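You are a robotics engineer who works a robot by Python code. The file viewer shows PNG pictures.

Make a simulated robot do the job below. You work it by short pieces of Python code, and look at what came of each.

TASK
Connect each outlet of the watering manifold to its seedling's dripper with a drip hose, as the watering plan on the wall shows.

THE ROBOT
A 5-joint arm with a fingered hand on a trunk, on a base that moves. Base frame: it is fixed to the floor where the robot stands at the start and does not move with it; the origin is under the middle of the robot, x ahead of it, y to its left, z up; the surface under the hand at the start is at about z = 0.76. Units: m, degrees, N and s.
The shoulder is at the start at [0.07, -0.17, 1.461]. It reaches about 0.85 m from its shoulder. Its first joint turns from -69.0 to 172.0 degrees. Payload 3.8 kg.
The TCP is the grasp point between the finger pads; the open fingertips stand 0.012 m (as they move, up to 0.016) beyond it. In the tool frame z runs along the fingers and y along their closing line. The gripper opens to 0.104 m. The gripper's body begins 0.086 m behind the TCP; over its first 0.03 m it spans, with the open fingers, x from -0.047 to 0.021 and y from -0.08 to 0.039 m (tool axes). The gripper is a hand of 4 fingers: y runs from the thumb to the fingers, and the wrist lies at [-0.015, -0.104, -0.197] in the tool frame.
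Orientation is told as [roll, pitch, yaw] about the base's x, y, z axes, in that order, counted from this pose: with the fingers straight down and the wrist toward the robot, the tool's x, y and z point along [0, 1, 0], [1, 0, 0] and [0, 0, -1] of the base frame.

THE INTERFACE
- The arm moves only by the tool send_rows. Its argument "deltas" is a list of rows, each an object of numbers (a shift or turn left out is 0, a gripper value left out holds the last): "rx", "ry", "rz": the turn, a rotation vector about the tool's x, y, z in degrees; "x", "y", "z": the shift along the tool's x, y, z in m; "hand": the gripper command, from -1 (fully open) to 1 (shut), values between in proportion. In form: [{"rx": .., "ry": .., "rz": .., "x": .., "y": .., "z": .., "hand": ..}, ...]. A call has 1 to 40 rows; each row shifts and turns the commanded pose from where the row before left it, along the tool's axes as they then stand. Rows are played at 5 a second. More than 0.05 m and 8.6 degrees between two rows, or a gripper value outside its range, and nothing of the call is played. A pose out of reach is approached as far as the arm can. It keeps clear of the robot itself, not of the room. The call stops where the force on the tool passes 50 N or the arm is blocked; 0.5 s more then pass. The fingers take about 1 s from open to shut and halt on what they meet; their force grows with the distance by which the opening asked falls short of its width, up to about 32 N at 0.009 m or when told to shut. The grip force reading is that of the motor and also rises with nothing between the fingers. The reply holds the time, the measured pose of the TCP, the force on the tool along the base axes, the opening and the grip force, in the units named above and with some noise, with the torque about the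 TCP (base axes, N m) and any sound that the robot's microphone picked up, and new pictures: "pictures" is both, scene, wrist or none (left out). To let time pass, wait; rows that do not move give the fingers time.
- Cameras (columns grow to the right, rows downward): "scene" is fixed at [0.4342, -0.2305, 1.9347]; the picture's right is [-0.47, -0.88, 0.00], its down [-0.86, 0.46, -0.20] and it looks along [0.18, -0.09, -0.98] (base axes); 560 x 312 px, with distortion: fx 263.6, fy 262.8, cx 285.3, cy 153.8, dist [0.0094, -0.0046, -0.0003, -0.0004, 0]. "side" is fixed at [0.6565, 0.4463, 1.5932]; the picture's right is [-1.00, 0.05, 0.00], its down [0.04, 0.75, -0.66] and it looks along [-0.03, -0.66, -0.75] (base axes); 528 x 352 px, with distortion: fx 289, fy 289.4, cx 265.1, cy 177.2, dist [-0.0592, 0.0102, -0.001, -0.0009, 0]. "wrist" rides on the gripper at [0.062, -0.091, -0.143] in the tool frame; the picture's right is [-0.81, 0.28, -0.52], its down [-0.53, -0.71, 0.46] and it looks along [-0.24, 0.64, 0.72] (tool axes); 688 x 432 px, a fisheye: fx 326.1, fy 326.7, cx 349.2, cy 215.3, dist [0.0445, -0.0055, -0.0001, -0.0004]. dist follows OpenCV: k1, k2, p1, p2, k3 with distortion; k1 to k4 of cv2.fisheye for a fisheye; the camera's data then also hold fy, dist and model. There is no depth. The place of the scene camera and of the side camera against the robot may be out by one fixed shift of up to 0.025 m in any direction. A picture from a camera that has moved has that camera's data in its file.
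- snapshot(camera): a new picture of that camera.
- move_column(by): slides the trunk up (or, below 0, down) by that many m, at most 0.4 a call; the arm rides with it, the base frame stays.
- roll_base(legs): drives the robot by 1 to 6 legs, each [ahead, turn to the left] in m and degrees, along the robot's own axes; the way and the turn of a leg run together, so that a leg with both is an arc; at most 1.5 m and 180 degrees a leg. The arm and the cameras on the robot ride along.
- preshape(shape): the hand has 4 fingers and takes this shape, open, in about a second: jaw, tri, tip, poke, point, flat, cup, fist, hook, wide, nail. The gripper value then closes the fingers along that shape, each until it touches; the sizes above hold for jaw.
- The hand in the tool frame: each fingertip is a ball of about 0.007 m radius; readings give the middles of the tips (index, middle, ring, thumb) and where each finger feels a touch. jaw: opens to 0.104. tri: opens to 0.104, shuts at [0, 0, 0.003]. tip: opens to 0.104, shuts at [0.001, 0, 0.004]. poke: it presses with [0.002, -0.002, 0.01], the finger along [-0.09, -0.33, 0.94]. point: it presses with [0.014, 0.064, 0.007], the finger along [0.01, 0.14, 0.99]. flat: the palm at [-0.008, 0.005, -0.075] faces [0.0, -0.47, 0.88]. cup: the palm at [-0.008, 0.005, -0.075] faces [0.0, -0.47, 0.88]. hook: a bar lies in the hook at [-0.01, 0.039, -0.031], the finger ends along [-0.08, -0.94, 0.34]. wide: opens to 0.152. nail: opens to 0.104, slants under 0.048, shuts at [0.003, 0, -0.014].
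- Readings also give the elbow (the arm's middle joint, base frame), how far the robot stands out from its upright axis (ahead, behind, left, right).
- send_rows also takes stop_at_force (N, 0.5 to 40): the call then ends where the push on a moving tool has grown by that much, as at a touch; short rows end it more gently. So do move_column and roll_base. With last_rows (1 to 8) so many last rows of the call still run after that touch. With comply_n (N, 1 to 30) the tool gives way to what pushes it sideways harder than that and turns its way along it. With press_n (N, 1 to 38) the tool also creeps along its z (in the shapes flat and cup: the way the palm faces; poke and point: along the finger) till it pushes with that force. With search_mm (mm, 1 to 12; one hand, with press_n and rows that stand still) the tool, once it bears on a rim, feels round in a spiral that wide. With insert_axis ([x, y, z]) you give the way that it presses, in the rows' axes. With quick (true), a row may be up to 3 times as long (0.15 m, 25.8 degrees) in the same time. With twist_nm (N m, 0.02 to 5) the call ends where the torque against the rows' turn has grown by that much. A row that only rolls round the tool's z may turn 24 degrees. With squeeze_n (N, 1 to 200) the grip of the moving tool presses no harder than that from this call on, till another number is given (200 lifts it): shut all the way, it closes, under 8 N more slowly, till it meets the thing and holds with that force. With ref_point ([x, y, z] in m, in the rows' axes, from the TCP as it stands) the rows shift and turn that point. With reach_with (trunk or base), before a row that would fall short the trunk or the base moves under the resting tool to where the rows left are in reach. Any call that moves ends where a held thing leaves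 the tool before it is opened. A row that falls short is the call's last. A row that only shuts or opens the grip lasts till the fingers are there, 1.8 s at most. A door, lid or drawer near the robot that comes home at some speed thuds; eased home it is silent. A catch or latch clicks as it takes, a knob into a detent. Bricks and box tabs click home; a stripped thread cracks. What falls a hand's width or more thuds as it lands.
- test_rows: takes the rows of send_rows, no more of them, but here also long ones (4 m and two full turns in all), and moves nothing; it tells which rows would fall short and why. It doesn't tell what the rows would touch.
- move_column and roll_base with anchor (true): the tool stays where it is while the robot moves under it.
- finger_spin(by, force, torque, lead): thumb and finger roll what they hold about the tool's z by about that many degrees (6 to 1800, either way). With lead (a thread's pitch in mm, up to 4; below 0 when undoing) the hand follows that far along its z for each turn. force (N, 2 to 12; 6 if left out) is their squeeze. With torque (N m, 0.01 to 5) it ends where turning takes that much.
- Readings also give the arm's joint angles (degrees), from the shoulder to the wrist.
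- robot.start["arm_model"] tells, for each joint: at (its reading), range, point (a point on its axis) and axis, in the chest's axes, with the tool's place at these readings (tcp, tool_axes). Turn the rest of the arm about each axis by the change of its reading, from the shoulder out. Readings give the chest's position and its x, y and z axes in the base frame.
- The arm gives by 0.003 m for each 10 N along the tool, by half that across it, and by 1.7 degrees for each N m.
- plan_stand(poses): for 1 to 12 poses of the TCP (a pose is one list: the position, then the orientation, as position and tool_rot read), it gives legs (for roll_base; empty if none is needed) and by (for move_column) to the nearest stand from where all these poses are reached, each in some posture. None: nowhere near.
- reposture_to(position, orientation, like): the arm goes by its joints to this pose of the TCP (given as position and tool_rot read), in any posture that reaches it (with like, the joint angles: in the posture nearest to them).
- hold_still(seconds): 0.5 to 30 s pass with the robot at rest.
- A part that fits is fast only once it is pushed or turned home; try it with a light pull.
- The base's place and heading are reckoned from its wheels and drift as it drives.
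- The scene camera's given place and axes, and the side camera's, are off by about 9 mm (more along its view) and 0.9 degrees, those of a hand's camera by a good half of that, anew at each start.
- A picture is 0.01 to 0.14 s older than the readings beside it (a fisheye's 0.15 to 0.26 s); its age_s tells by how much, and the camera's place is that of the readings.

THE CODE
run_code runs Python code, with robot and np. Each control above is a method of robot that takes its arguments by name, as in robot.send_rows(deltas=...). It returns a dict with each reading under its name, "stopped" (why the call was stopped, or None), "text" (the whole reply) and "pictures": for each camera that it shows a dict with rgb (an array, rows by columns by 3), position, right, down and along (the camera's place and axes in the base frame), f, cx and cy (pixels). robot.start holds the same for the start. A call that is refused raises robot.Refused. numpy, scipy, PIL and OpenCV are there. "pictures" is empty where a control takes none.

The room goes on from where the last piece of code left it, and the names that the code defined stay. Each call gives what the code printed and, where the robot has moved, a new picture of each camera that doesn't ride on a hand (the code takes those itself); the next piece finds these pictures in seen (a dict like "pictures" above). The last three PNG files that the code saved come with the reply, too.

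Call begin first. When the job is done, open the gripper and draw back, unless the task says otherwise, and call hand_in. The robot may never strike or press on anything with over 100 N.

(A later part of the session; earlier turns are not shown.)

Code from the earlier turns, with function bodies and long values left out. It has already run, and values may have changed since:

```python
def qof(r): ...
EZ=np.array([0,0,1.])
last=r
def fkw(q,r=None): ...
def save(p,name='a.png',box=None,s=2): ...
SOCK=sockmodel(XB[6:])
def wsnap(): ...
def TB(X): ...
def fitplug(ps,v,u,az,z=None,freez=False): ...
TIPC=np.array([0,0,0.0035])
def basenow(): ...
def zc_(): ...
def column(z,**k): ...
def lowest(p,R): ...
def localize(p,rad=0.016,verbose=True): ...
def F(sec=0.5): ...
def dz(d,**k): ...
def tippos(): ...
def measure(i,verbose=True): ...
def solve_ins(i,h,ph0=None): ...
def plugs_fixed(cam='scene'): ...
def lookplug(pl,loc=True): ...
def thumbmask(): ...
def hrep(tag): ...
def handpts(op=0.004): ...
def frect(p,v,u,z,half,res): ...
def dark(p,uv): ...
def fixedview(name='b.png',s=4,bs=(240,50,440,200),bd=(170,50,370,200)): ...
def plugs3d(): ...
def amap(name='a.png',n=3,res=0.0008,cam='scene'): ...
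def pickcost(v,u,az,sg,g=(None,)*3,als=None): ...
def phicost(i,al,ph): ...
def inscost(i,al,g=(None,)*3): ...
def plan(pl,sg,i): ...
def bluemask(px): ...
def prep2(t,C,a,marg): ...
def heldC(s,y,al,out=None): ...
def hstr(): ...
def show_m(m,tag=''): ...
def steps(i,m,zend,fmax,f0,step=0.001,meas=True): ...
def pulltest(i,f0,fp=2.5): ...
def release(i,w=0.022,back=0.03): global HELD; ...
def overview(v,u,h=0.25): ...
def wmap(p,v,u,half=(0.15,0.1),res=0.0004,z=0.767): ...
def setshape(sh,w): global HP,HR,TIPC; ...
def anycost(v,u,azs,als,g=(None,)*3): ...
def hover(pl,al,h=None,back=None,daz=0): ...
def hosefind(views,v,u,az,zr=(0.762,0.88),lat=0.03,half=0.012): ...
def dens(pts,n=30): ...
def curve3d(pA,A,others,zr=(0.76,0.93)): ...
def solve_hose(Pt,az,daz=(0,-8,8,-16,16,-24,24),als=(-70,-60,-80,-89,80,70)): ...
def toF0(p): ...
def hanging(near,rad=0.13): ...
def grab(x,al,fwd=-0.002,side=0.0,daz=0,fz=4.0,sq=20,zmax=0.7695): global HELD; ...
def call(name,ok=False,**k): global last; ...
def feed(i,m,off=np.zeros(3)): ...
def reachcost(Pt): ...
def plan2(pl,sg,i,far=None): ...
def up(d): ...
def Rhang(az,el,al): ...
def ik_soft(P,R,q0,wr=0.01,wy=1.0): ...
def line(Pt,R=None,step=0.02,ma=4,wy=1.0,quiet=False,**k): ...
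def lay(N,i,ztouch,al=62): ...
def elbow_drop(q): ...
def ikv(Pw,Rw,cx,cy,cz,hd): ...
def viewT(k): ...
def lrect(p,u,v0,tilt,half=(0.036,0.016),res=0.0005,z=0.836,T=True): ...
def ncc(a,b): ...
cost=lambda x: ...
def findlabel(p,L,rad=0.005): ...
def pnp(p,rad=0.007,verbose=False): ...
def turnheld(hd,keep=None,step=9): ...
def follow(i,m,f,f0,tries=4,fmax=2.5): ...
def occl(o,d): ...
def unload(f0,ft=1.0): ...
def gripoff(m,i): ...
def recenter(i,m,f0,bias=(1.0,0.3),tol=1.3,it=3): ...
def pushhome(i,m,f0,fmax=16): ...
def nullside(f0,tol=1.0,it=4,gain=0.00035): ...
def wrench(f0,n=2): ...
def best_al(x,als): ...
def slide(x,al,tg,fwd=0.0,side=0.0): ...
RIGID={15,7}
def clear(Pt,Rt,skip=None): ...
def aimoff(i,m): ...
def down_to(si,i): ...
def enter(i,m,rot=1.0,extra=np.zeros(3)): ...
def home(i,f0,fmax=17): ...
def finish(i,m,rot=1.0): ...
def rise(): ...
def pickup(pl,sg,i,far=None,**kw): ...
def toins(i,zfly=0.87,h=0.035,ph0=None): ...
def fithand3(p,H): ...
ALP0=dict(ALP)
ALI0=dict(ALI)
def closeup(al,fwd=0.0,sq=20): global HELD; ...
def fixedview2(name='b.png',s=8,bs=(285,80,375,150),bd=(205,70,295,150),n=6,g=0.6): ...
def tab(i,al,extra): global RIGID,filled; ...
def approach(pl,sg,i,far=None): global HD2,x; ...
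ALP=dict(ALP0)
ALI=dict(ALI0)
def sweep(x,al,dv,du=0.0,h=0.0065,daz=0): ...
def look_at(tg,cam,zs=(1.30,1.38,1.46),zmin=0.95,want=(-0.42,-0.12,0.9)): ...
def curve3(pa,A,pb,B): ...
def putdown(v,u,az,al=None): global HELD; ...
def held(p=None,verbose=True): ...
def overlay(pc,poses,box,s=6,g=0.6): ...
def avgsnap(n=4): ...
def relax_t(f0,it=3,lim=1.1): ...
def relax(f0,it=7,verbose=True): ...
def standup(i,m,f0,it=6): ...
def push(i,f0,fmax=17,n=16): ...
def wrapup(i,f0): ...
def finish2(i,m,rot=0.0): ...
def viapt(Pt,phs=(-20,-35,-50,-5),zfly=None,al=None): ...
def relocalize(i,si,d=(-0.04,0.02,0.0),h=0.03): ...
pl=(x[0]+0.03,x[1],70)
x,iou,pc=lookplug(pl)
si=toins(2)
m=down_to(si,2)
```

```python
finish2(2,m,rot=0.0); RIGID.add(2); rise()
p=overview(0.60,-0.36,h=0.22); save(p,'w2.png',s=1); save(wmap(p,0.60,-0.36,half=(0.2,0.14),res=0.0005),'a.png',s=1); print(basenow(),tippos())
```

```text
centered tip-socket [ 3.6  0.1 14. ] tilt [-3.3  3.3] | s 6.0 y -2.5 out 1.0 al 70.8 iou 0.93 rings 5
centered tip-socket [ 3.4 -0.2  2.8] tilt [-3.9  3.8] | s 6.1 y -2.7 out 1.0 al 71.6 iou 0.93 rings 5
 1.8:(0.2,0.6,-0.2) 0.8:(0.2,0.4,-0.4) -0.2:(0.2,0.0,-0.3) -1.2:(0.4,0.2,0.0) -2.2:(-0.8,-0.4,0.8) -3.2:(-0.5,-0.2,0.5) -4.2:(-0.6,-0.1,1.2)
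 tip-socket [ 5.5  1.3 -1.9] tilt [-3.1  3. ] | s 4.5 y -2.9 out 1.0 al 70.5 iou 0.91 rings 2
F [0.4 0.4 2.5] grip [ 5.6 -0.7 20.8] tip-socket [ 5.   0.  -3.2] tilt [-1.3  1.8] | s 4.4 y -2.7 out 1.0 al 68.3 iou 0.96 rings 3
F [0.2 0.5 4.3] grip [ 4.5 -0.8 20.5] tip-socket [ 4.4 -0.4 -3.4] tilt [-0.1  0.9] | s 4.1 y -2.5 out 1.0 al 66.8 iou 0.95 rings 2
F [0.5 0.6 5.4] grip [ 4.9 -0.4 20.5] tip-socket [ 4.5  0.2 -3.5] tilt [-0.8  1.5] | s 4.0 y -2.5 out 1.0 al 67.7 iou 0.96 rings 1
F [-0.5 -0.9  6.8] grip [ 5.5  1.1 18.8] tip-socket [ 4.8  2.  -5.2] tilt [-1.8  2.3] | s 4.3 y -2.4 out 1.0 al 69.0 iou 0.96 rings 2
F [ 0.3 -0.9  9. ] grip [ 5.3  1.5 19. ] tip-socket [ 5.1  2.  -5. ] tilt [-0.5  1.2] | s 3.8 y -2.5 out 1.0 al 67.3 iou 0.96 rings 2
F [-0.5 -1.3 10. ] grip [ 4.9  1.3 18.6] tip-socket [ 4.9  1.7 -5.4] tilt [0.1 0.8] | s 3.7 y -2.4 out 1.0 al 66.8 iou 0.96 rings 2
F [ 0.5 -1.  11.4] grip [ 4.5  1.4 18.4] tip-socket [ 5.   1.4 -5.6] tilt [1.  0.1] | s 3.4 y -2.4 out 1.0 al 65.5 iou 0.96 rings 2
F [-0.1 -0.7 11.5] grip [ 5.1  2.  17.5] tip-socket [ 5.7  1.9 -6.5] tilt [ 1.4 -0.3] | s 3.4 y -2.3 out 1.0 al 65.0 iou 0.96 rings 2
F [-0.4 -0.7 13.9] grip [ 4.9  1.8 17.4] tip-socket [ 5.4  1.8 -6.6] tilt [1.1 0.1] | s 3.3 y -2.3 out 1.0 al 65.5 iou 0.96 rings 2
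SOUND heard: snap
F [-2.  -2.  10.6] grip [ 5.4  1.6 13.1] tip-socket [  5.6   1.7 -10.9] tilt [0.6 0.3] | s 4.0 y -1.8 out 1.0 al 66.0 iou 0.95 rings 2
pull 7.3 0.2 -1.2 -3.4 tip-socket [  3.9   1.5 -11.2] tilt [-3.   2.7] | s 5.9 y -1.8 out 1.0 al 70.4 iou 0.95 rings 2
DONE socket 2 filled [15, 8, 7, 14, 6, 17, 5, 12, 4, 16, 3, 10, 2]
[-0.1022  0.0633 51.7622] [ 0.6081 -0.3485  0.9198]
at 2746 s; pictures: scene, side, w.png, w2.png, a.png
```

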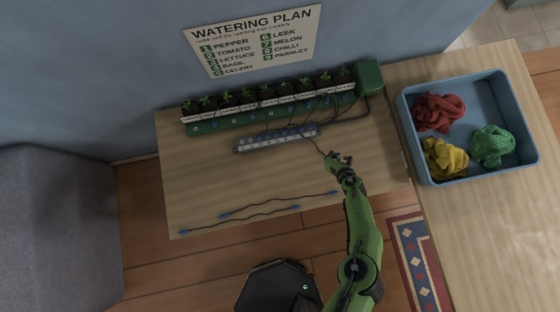

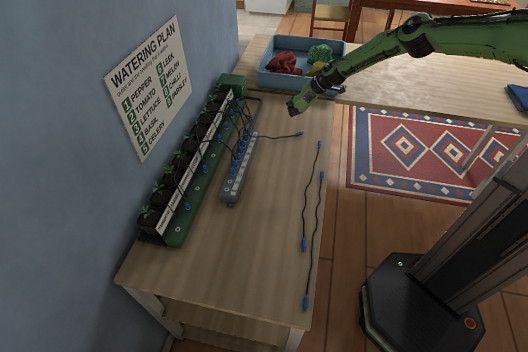

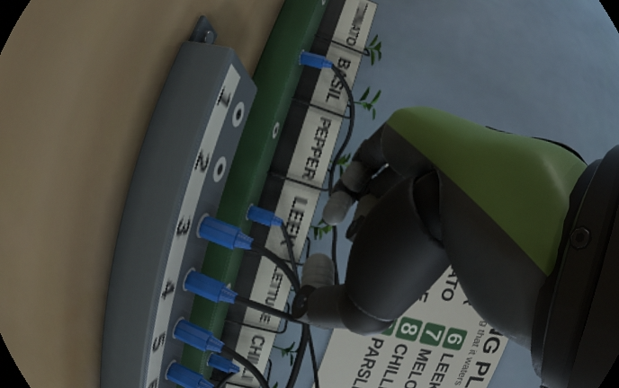

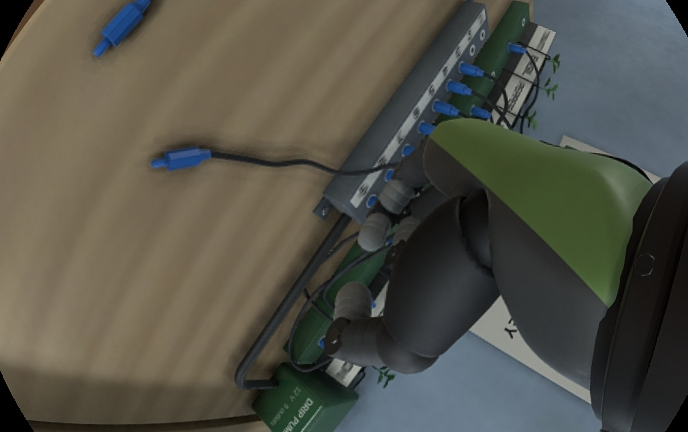

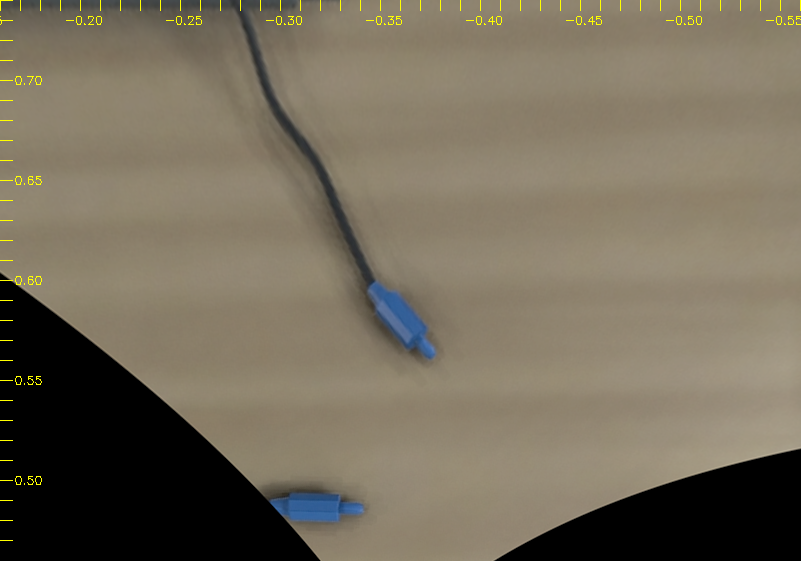

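```python
x,e=fitplug([p],0.580,-0.359,-140); print(x,e)
ALP[-1]=(-40,-42,-38); ALI[-1]=-41
approach(tuple(x[:3]),-1,13); grab(x,-40,fwd=-0.001,sq=20,zmax=0.770); dz(0.06); F(); p=held()
```

```text
[   0.5802   -0.3605 -139.1803    0.767     0.    ] 0.0891138484870378
clear [(-50, 11), (-40, 11), (-30, 10), (-20, 8), (-10, 2), (0, -5), (10, -10), (20, -12), (30, -16), (40, -19), (50, -20)] min 0.02 1.08 same 1.11 two 1.11
stand 0.10 0.09 41 cost 1.11 1.35
second heading 41.0
base [ 0.0988  0.0833 40.6622]
loc: no rings
plug [   0.5835   -0.3586 -141.0052] iou 0.87 rings 0
al -41.0 err (array([ 0.9, -0.7, -1.4]), array([ 0. , -0.6, -0.2])) tip z 0.7676 F [-0.3 -0.4  5.2] touch [[0.0062, 0.0143, -0.0064], None, None, [0.0069, -0.0142, -0.0074]]
tips [0.0036, 0.0111, -0.0131] [0.0033, -0.0129, -0.0153] touch [[0.0027, 0.0059, -0.0121], None, None, [0.0006, -0.0084, -0.0114]]
held s 4.1 y -1.2 out 2.1 al -36.7 iou 0.87
held s 3.2 y -1.2 out 2.3 al -35.7 iou 0.89
at 2786 s; pictures: scene, side, w.png, a.png
```

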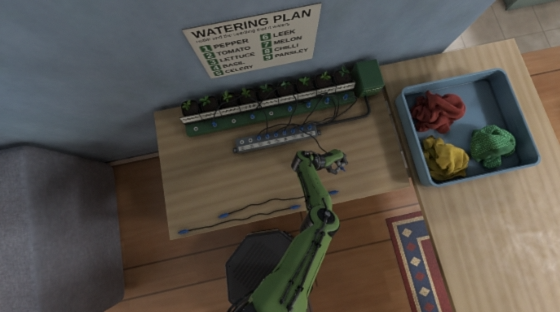

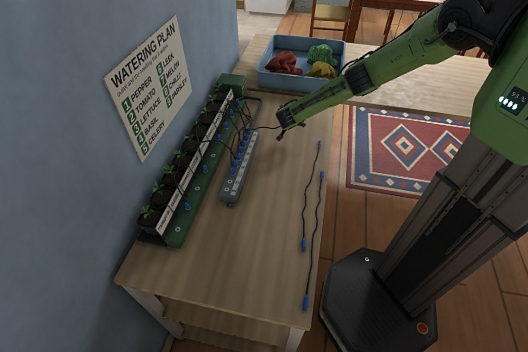

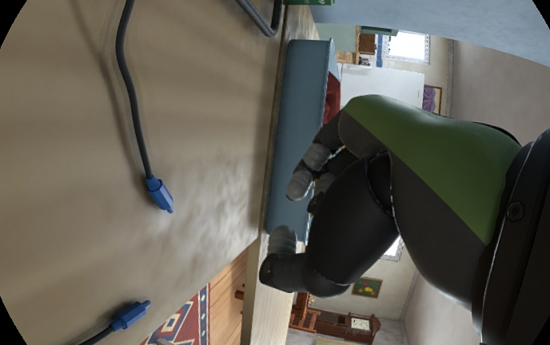

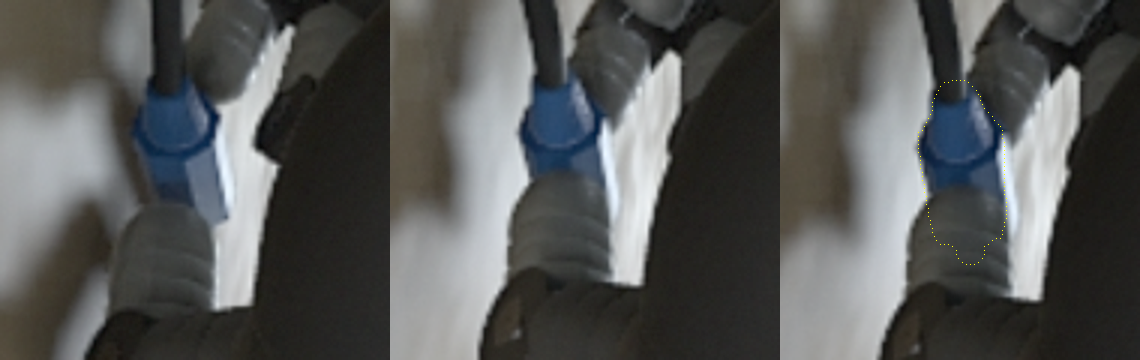

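```python
up(0.92-tippos()[2]); viapt((0.80,-0.29,0.99),al=-41,zfly=0.92); p=held(); save(p,'w2.png',s=0.8)
si=toins(13,zfly=0.96); localize(wsnap()); fixedview2(bs=(220,70,370,170),bd=(160,70,310,200),s=4,n=3)
```

```text
{'c': np.float64(3.72), 'q': array([-30.745,  66.686,  42.537,  23.746, 137.688]), 'z': np.float64(1.412), 'par': np.float64(13.0)} 1.4841
Traceback (most recent call last):
  File "code199", line 2, in <module>
    up(0.92-tippos()[2]); viapt((0.80,-0.29,0.99),al=-41,zfly=0.92); p=held(); save(p,'w2.png',s=0.8)
                          ~~~~~^^^^^^^^^^^^^^^^^^^^^^^^^^^^^^^^^^^^
  File "code190", line 6, in viapt
    carry(s['q'],s['z'],zfly=Pt[2]-0.035 if zfly is None else zfly,band=0.03); print('at',tippos().round(3),F().round(1)); return s
    ~~~~~^^^^^^^^^^^^^^^^^^^^^^^^^^^^^^^^^^^^^^^^^^^^^^^^^^^^^^^^^^^^^^^^^^^^
  File "code42", line 12, in carry
    if zt>1.487: raise Halt('trunk too low')
                 ^^^^^^^^^^^^^^^^^^^^^^^^^^^
Halt: trunk too low
at 2787 s; pictures: scene, side
```

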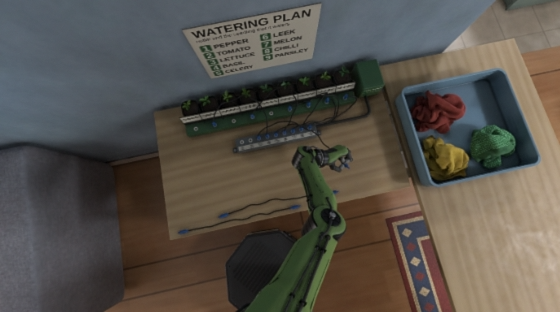

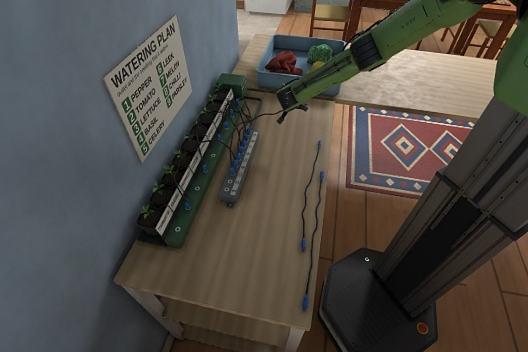

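```python
print(tippos(),qof(last)); line([0.66,-0.345,0.985],Rhang(-90,20,-41),step=0.015,ma=3,wy=0.15,stop_at_force=5); F(); p=held(); save(p,'w.png',s=0.8)
si=solve_ins(13,0.035)
for t in np.linspace(0,1,6):
    q=qof(last)+(si['q']-qof(last))*t; P,R=fkw(q); print(TB(P+R@TIPC).round(3),round(lowest(P,R),3))
```

```text
[ 0.5853 -0.3598  0.9151] [-10.3  43.4  46.8 -78.   65.9]
at [ 0.659 -0.343  0.986] q [-54.  69.  80. -41.  89.] ang err 6
held s 4.1 y -1.2 out 1.5 al -40.6 iou 0.93
ins {'c': np.float64(0.58), 'q': array([  4.018,  46.954,  56.52 , -34.803, 121.414]), 'z': np.float64(1.324), 'ph': np.float64(-18.0), 'hard': np.float64(0.007), 'soft': np.float64(-0.003)}
[ 0.661 -0.344  0.987] 0.98
[ 0.707 -0.315  0.986] 0.976
[ 0.752 -0.28   0.987] 0.976
[ 0.796 -0.238  0.991] 0.98
[ 0.841 -0.188  1.001] 0.992
[ 0.885 -0.13   1.019] 1.009
at 2793 s; pictures: scene, side, w.png
```

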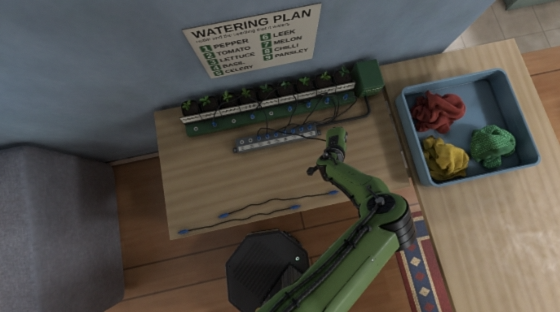

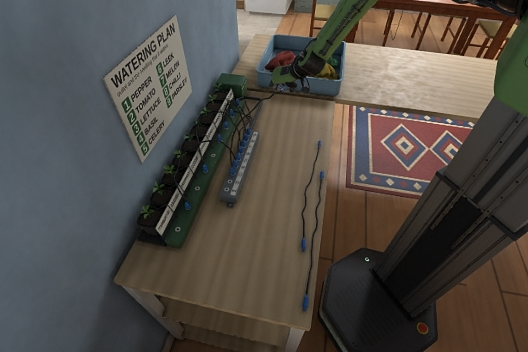

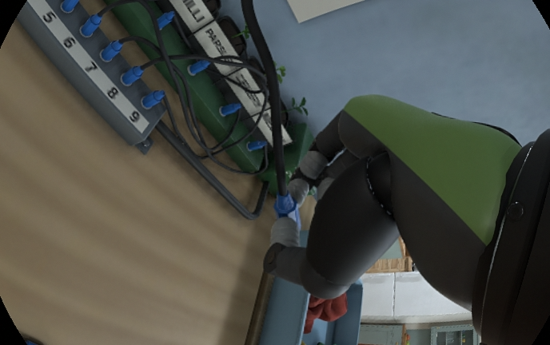

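```python
si=toins(13,zfly=0.96); localize(wsnap()); fixedview2(bs=(220,70,370,170),bd=(160,70,310,200),s=4,n=3); print(tippos())
```

```text
ins {'c': np.float64(0.58), 'q': array([  4.018,  46.954,  56.52 , -34.803, 121.414]), 'z': np.float64(1.324), 'ph': np.float64(-18.0), 'hard': np.float64(0.007), 'soft': np.float64(-0.003)}
held s 5.4 y -1.1 out 2.5 al -39.4 iou 0.91
loc [13] shift [ 2.43 -0.87  0.09] res mm 0.0
[ 0.8841 -0.1313  0.9684]
at 2802 s; pictures: scene, side, w.png, b.png
```

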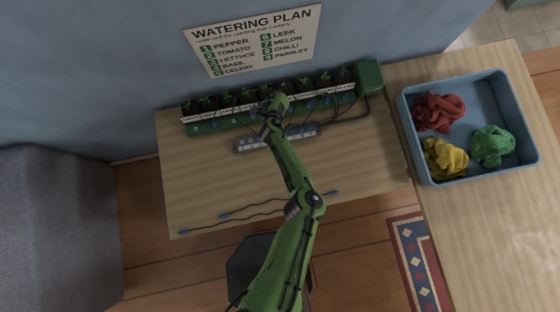

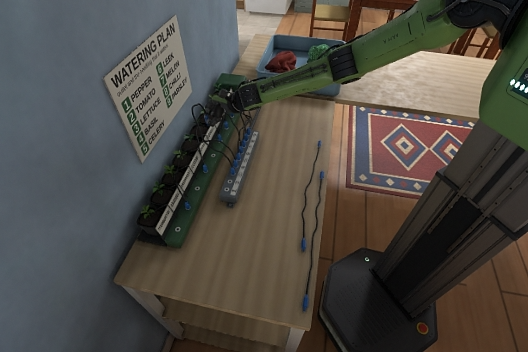

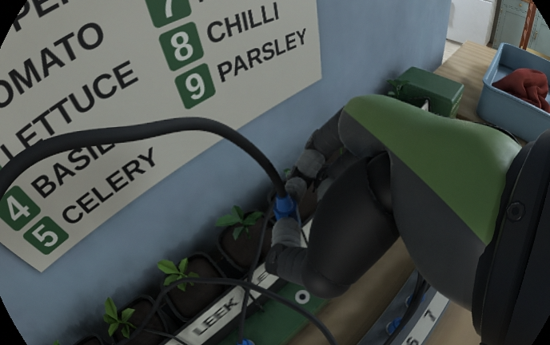

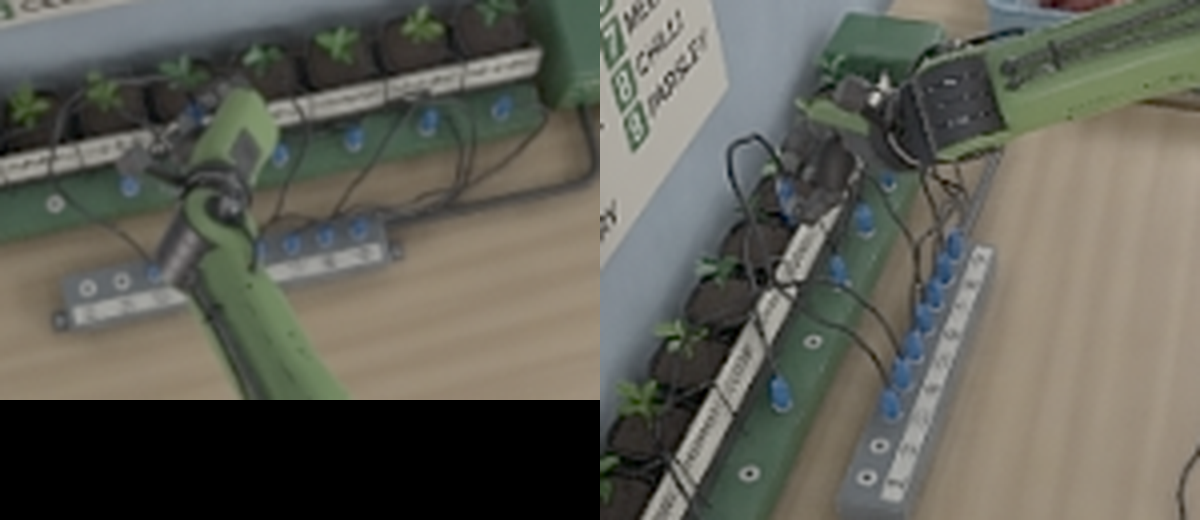

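```python
column(si['z']+0.035,stop_at_force=3); print(F().round(1)); p=held(); localize(p); save(p,'w2.png',s=1.2)
m=down_to(si,13); print(F().round(1),m['ids']); save(m['p'],'w.png',s=1.2); fixedview2(bs=(220,70,370,170),bd=(160,70,310,200),s=4,n=3)
```

```text
[-0.1 -0.3 -0.1]
held s 4.8 y -1.5 out 1.5 al -43.5 iou 0.92
loc: no rings
loc: no rings
 tip-socket [-1.7 -1.4 30.9] tilt [-0.6 -0.1] | s 5.5 y -1.5 out 1.8 al -41.2 iou 0.92 rings 1
[-0.1 -0.3  0. ] ['L12']
at 2811 s; pictures: scene, side, w2.png, w.png, b.png
```

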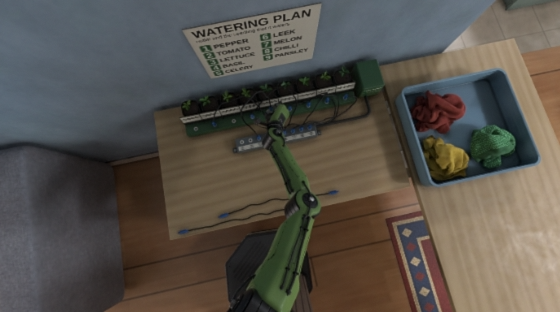

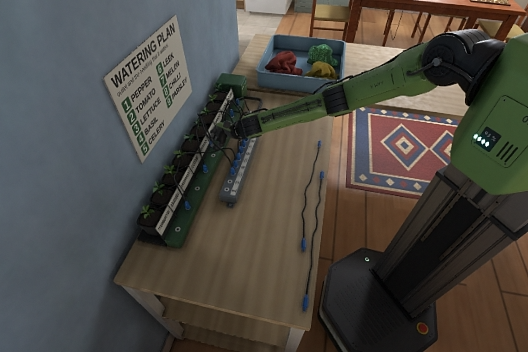

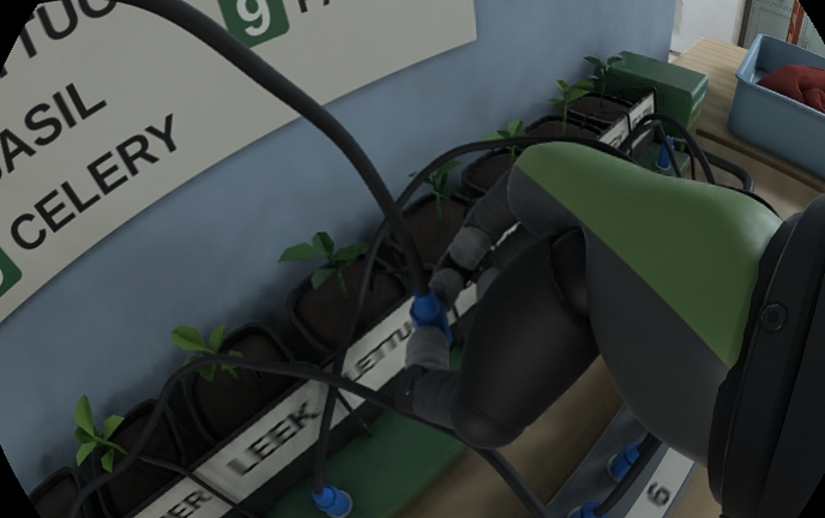

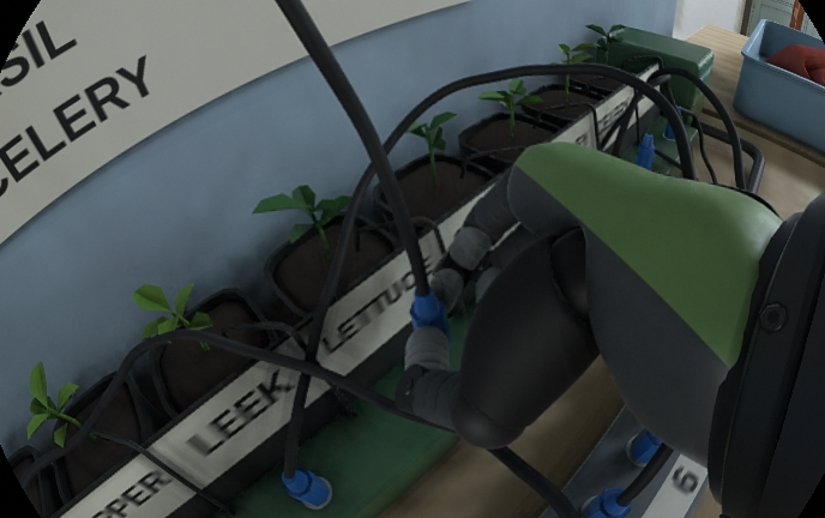

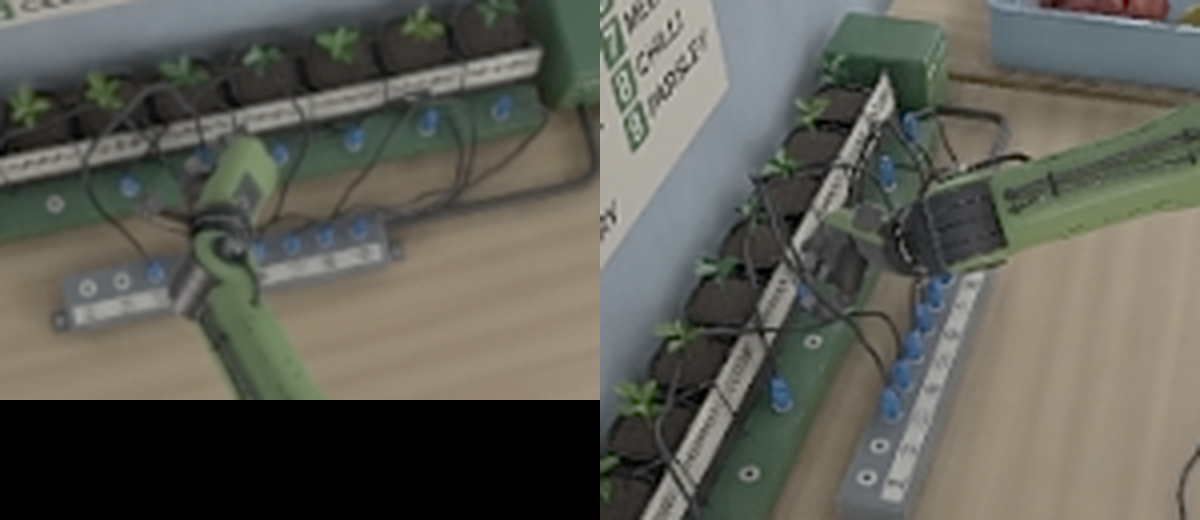

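```python
save(overlay(m['p'],[(SOCK[i]+[0,0,0.0125],-EZ) for i in (12,4,5)],(200,300,600,432),s=3),'b.png',s=1)
finish2(13,m,rot=1.0)
```

```text
centered tip-socket [ 1.9  1.3 14.3] tilt [-0.3  0.1] | s 5.9 y -1.5 out 2.1 al -40.8 iou 0.92 rings 3
centered tip-socket [-0.1  0.3  3.1] tilt [-1.  -0.2] | s 5.5 y -1.5 out 2.2 al -41.5 iou 0.93 rings 3
 2.1:(-0.4,0.9,0.3) 1.1:(-0.3,0.7,-0.0) 0.1:(0.2,0.1,0.6) -0.9:(0.1,0.3,0.7) -1.9:(0.3,-0.1,2.3) -2.9:(-0.3,0.1,2.8) -3.9:(-0.3,-0.9,5.2)
 tip-socket [-0.2  0.7 -1.8] tilt [-0.6 -0.3] | s 4.9 y -1.5 out 2.1 al -41.4 iou 0.93 rings 4
 -2.9:(0.1,0.9,4.2)
 tip-socket [-0.   0.3 -1.7] tilt [-0.1  0.1] | s 4.6 y -1.5 out 2.1 al -40.8 iou 0.93 rings 4
 -2.8:(-0.5,-1.0,5.0)
 tip-socket [-0.1  0.7 -2.1] tilt [-0.9 -0.4] | s 5.0 y -1.5 out 2.3 al -41.7 iou 0.93 rings 4
 -3.3:(0.8,0.2,2.2) -4.3:(1.5,-1.4,2.3) -5.3:(1.9,-1.6,3.2)
 tip-socket [ 1.7  0.5 -4.5] tilt [3.4 2.3] | s 5.2 y -1.4 out 2.1 al -36.6 iou 0.92 rings 4
F [ 2.1 -1.5  3.9] grip [ 0.1 -0.5 18.8] tip-socket [ 1.9  0.6 -5.1] tilt [4.1 2.6] | s 4.9 y -1.4 out 2.1 al -35.8 iou 0.93 rings 4
F [ 2.  -2.6  4.3] grip [ 0.1 -0.5 17.8] tip-socket [ 1.9  0.7 -6.1] tilt [4.5 2.9] | s 4.6 y -1.4 out 2.1 al -35.3 iou 0.93 rings 4
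F [ 2.4 -2.9  6.3] grip [ 0.1 -0.5 17.3] tip-socket [ 2.   0.7 -6.6] tilt [4.6 3.1] | s 4.5 y -1.4 out 2.2 al -35.1 iou 0.93 rings 5
F [ 0.2 -0.8  7.1] grip [ 0.4 -0.9 16.5] tip-socket [ 1.7  0.  -7.4] tilt [3.2 2.1] | s 4.6 y -1.4 out 2.1 al -36.8 iou 0.93 rings 5
F [ 1.6 -1.7  8.8] grip [ 0.1 -0.8 15.8] tip-socket [ 1.7  0.3 -8.1] tilt [3.8 2.5] | s 4.8 y -1.4 out 2.1 al -36.1 iou 0.93 rings 5
F [ 0.1 -1.1 10. ] grip [ 0.4 -0.9 15.5] tip-socket [ 1.6 -0.1 -8.5] tilt [3.  1.9] | s 4.7 y -1.4 out 2.1 al -37.2 iou 0.93 rings 5
F [ 1.  -2.1  9.9] grip [ 0.3 -0.8 13.2] tip-socket [  1.2  -0.2 -10.7] tilt [2.2 1.4] | s 3.7 y -1.2 out 2.1 al -38.1 iou 0.92 rings 6
F [ 0.6 -1.7 11. ] grip [ 0.8 -1.  12.3] tip-socket [  1.5   0.1 -11.7] tilt [1.7 2.6] | s 3.9 y -1.1 out 2.2 al -38.2 iou 0.93 rings 5
SOUND heard: snap
F [ 1.6 -2.1 12.2] grip [ 0.7 -1.1 10.6] tip-socket [  1.4   0.1 -13.3] tilt [1.7 2.7] | s 3.6 y -1.2 out 2.2 al -38.1 iou 0.93 rings 5
pull 4.5 -1.9 -5.3 tip-socket [  1.9  -0.5 -13.6] tilt [1.3 2.4] | s 6.0 y -1.7 out 2.5 al -38.6 iou 0.93 rings 5
DONE socket 13 filled [15, 8, 7, 14, 6, 17, 5, 12, 4, 16, 3, 10, 2, 13]
at 2869 s; pictures: scene, side, b.png, w.png
```

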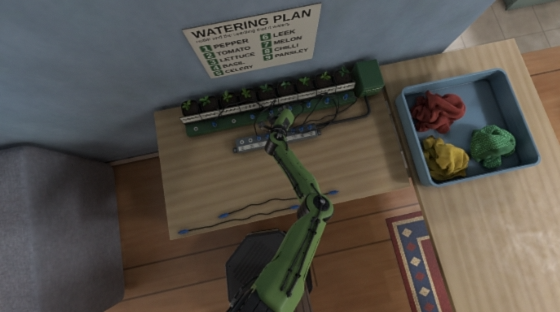

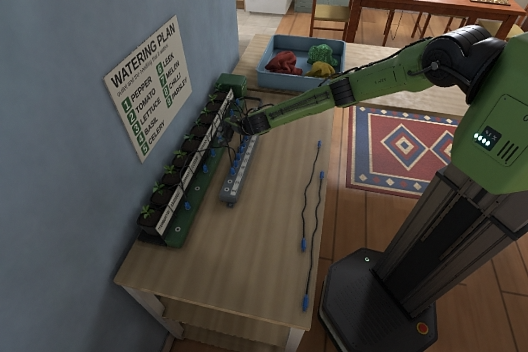

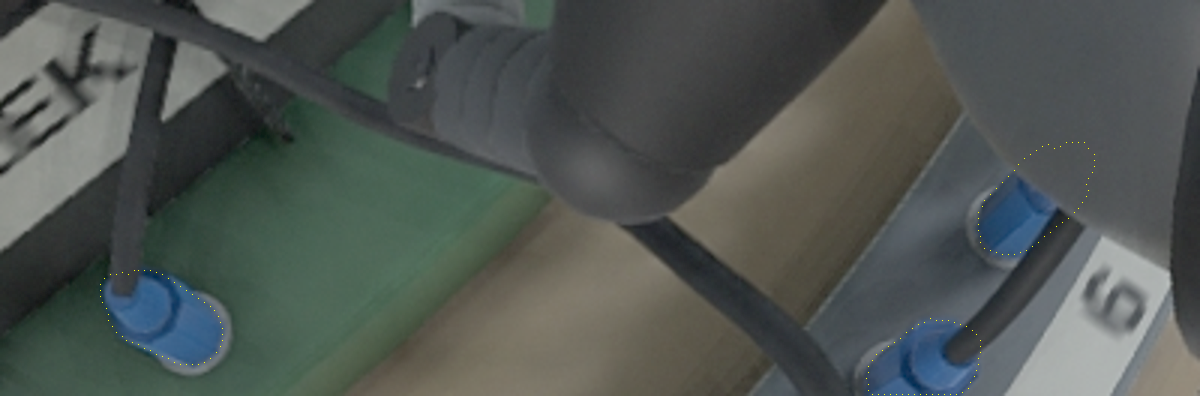

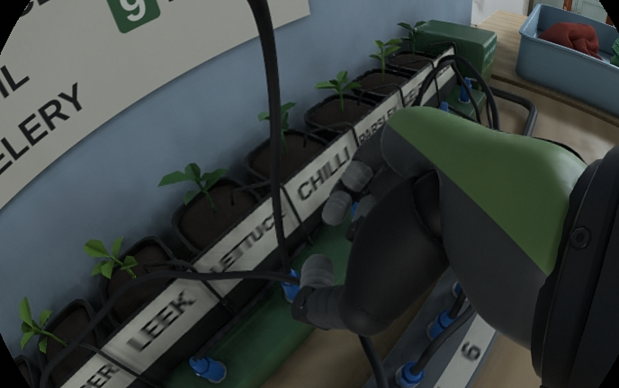

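```python
fixedview2(bs=(225,80,335,175),bd=(175,85,285,195),s=6,n=5); save((255*(avgsnap(2)['rgb']/255.)**0.65).astype(np.uint8),'w.png',s=1.5); print(tippos(),F().round(1))
```

```text
[ 0.8583 -0.1485  0.8718] [-0.1 -0.   0.2]
at 2870 s; pictures: scene, side, b.png, w.png
```

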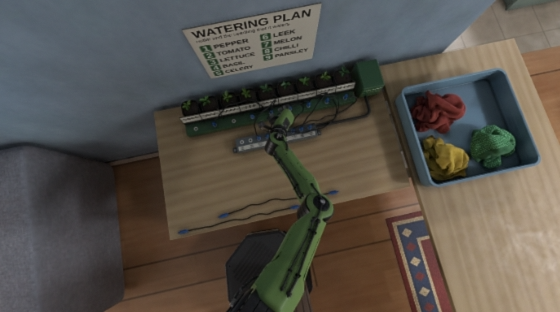

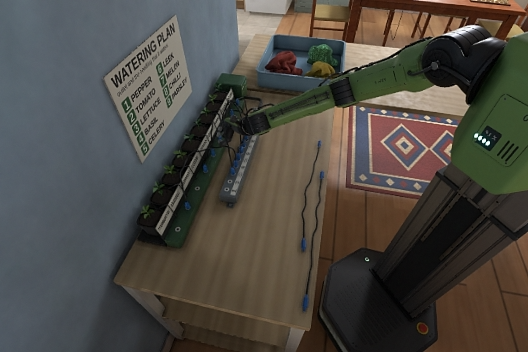

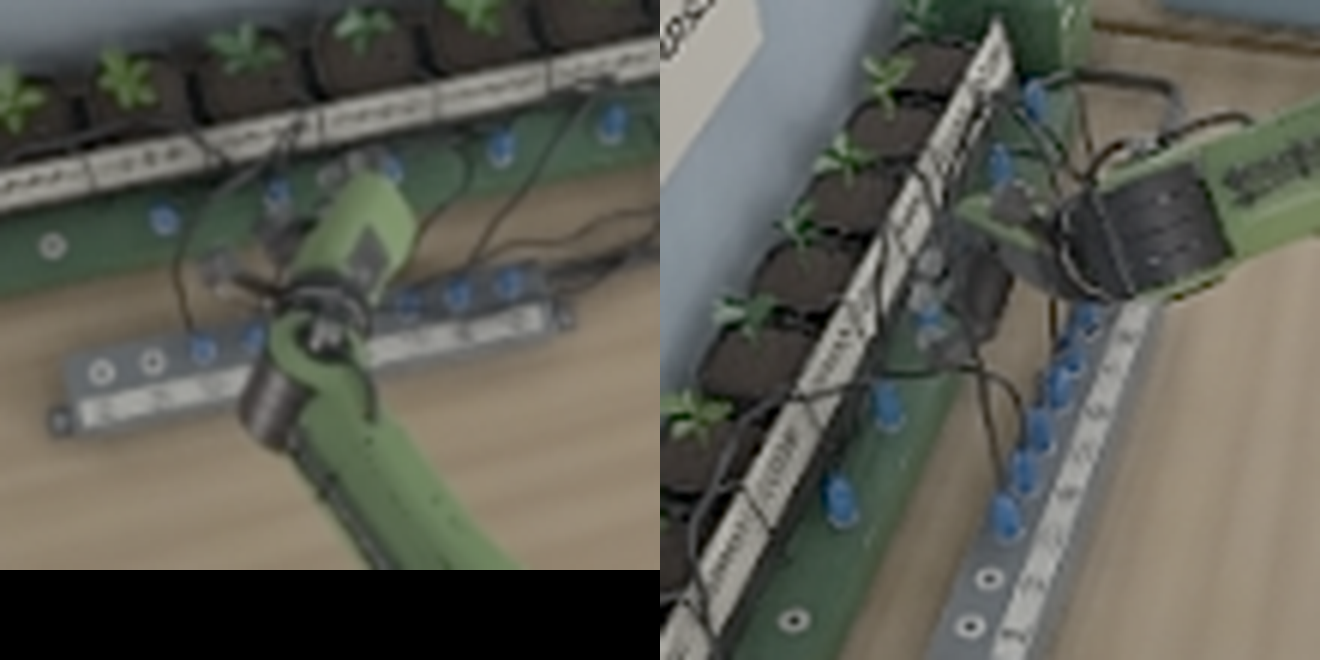

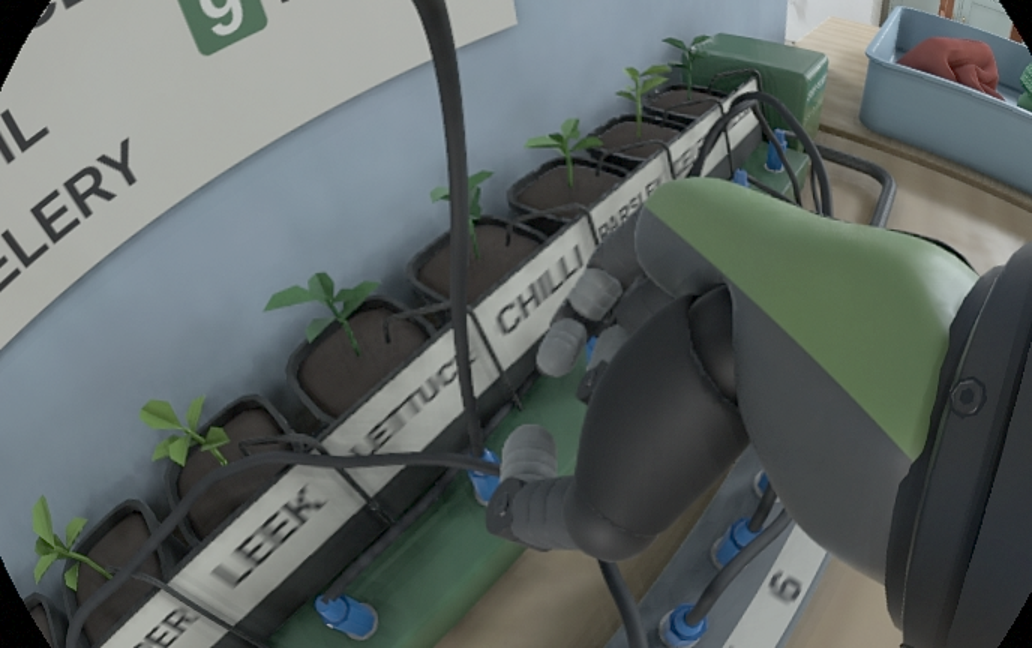

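```python
t=tippos(); line(t+[-0.03,-0.03,0.03],step=0.006,wy=0.3,stop_at_force=4); dz(0.05,stop_at_force=3); print(F().round(1),last['stopped'])
t=tippos(); line(t+[-0.09,-0.04,0.02],step=0.01,wy=0.2,stop_at_force=4); rise(); print(F().round(1),tippos(),zc_()); im=amap(); fixedview2(bs=(200,75,335,175),bd=(160,85,285,205),s=5,n=3)
```

```text
at [ 0.828 -0.177  0.902] q [-19.  60.  79. -47. 148.] ang err 3
[-0.1 -0.1  0.3] None
at [ 0.737 -0.217  0.972] q [-27.  60.  95. -85. 165.] ang err 27
[ 0.2  0.1 -0.1] [ 0.7368 -0.2169  0.9993] 1.4052
at 2883 s; pictures: scene, side, a.png, b.png
```

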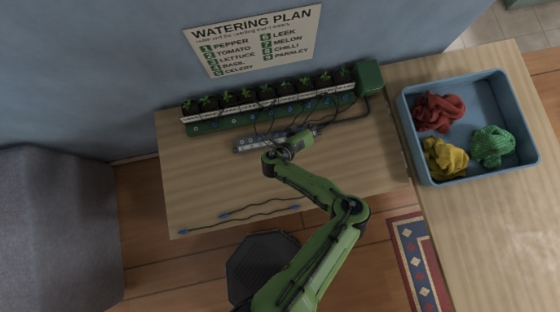

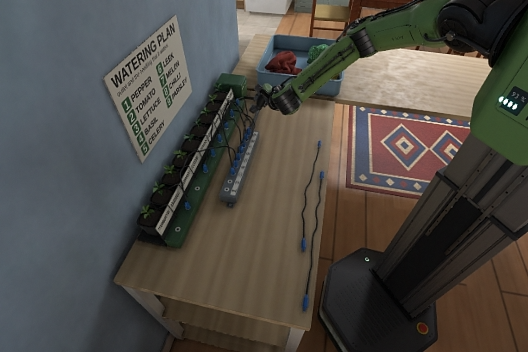

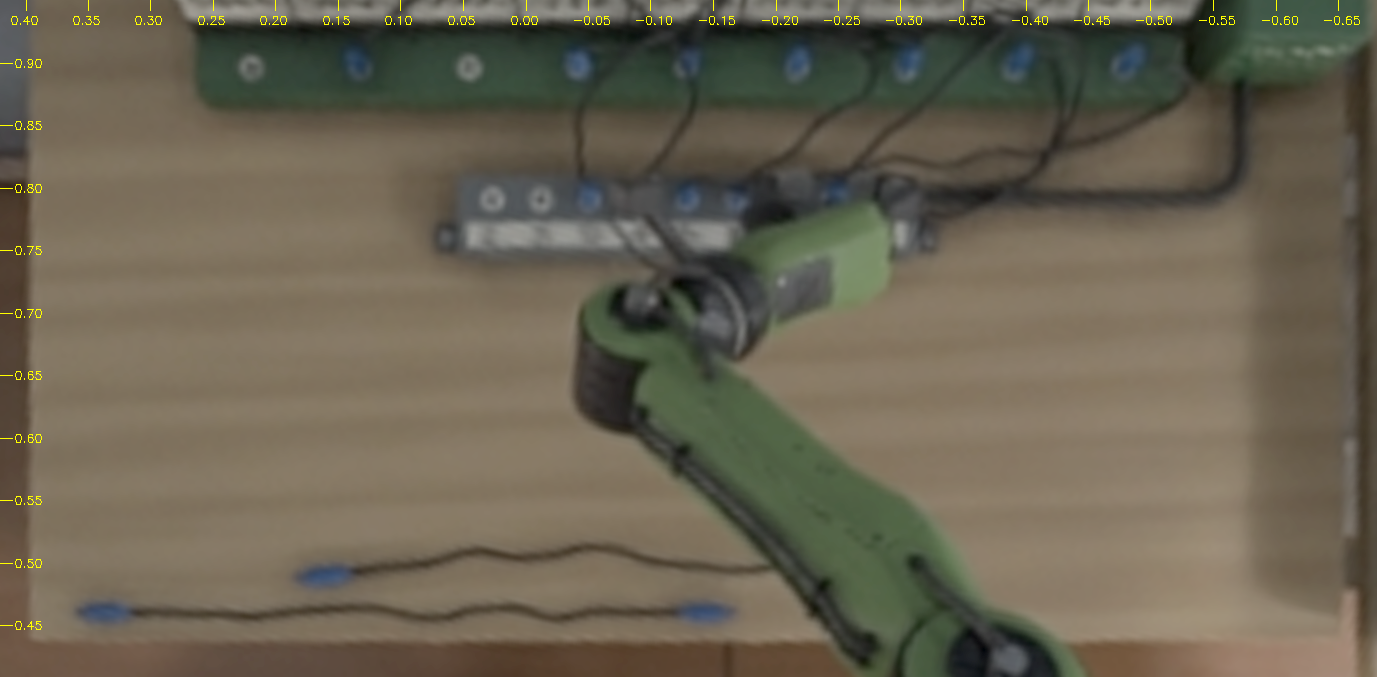

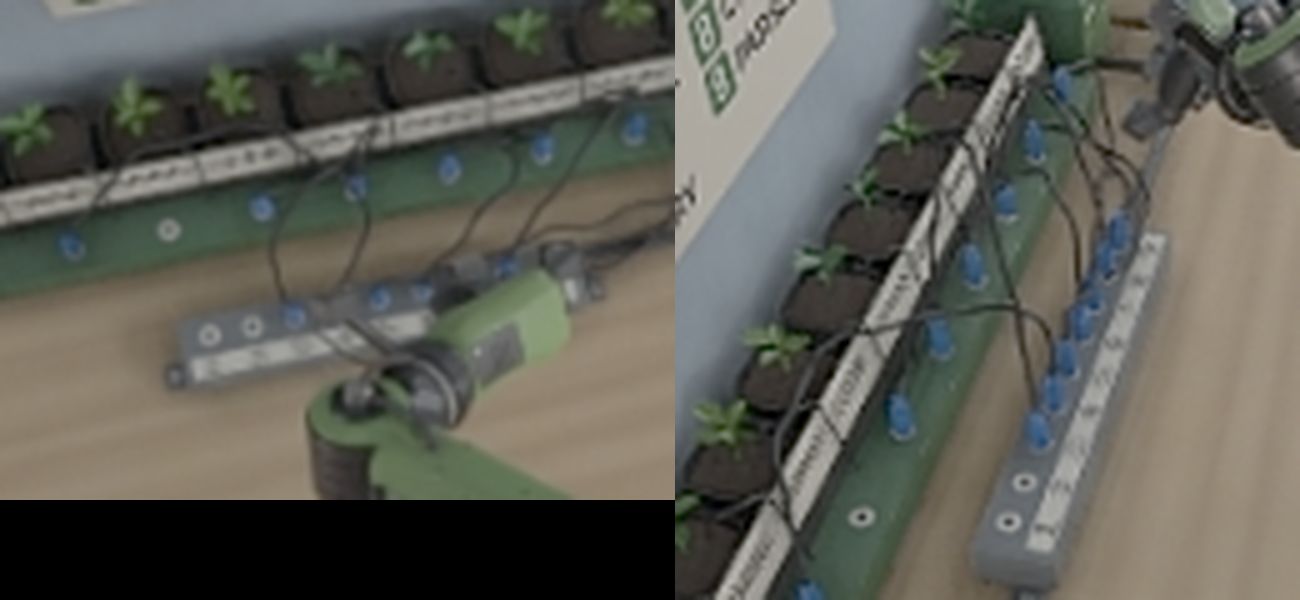

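```python
line([0.66,-0.22,1.0],step=0.012,wy=0.1,stop_at_force=4)
ALP=dict(ALP0); ALI=dict(ALI0); setshape('nail',0.024); approach((0.50,0.161,90),1,1)
sweep(x,63,0.05,h=0.008)
pl=(x[0]+0.038,x[1],76)
s=hover(pl,63); x,iou,pc=lookplug(pl); save(wmap(pc,x[0],x[1],half=(0.1,0.09),res=0.0003),'b.png',s=1)
```

```text
at [ 0.661 -0.218  1.002] q [ -30.   57.  104. -105.  165.] ang err 13
clear [(-50, 11), (-40, 11), (-30, 11), (-20, 10), (-10, 10), (0, 10), (10, 8), (20, 3), (30, -3), (40, -10), (50, -14)] min 0.03 0.04 same 0.07 two 0.07
stand 0.02 -0.24 95 cost 0.07 0.39
base [ 0.0142 -0.2374 95.5722]
plug [ 0.4913  0.1612 96.8698] iou 0.96 rings 2
sweep from [0.4909 0.1602 0.7736] [ 0.1 -0.1  0.4]
at [0.542 0.16  0.776] q [-32.  58.  99. -56. 134.] ang err 3
plug [ 0.5335  0.1611 78.7093] iou 0.96 rings 4
at 2912 s; pictures: scene, side, w.png, a.png, b.png
```

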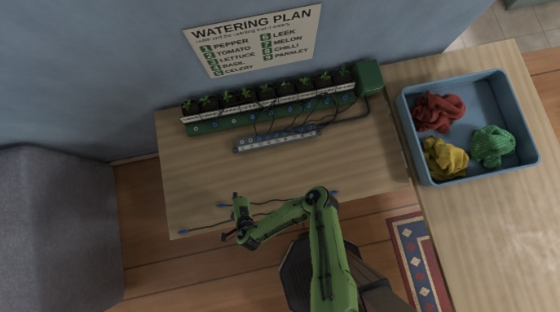

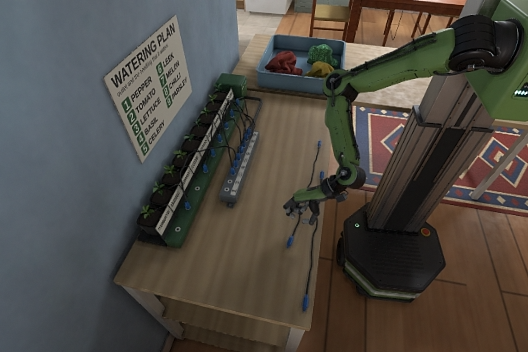

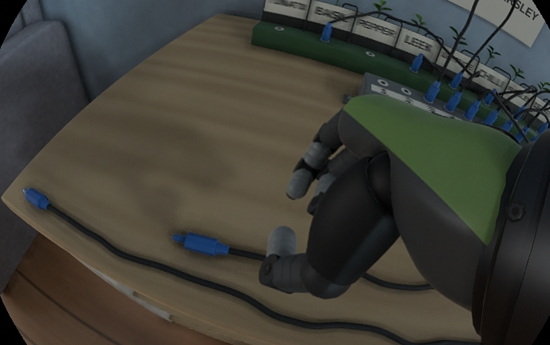

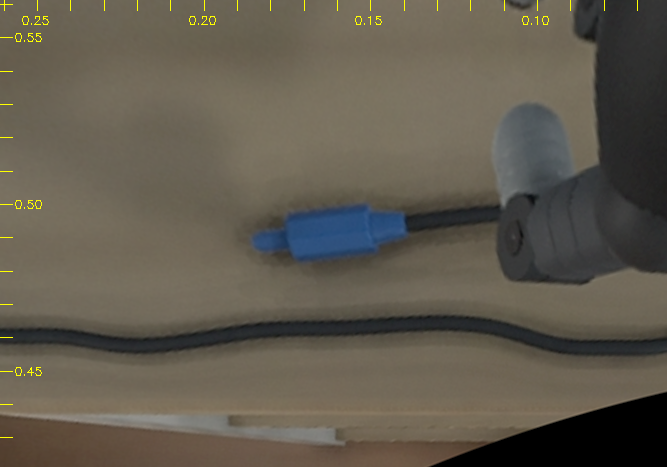

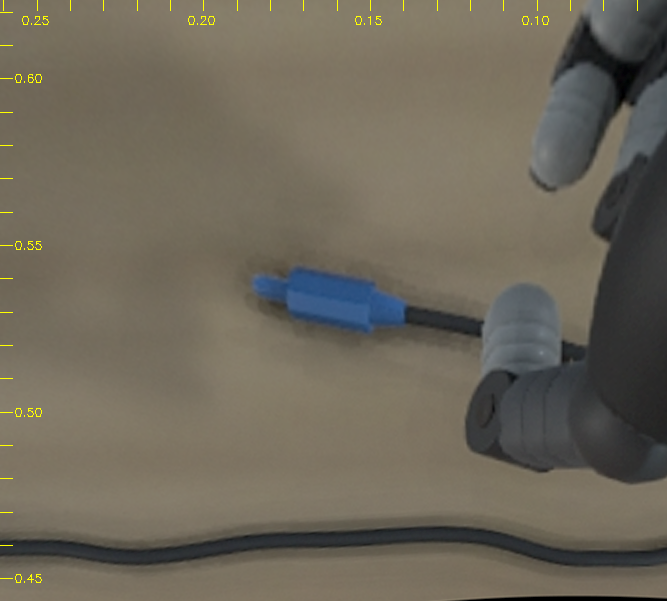

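```python
assert iou>0.8
grab(x,63,fwd=-0.003,sq=28,zmax=0.770); dz(0.05); line([0.70,0.11,0.84],step=0.015,ma=3,wy=0.15,stop_at_force=5); held()
si=toins(1); m=down_to(si,1); save(m['p'],'w.png',s=1)
```

```text
al 64.0 err (array([-0.6,  0.1, -2. ]), array([-0.5, -0. , -0. ])) tip z 0.7670 F [ 1.9 -1.4  6.1] touch [[-0.0031, 0.0191, -0.0075], None, None, [-0.0016, -0.0218, -0.0078]]
tips [0.0062, 0.0092, -0.0127] [0.0035, -0.0143, -0.0146] touch [[0.0053, 0.006, -0.0131], None, None, [0.0054, -0.0089, -0.0136]]
held s 4.3 y -2.2 out 1.0 al 54.9 iou 0.92
at [0.7   0.111 0.841] q [-40.  68.  68. -17. 143.] ang err 23
held s 4.3 y -2.7 out 1.0 al 66.9 iou 0.92
ins {'c': np.float64(0.057), 'q': array([-32.143,  68.956,  70.191, -73.376,  47.091]), 'z': np.float64(1.232), 'ph': np.float64(-9.0), 'hard': np.float64(0.014), 'soft': np.float64(0.022)}
held s 4.4 y -3.1 out 1.0 al 71.6 iou 0.92
 tip-socket [ 1.4  1.3 30.6] tilt [-3.1  3.5] | s 4.3 y -3.2 out 1.0 al 74.4 iou 0.94 rings 5
at 2957 s; pictures: scene, side, a.png, w.png
```

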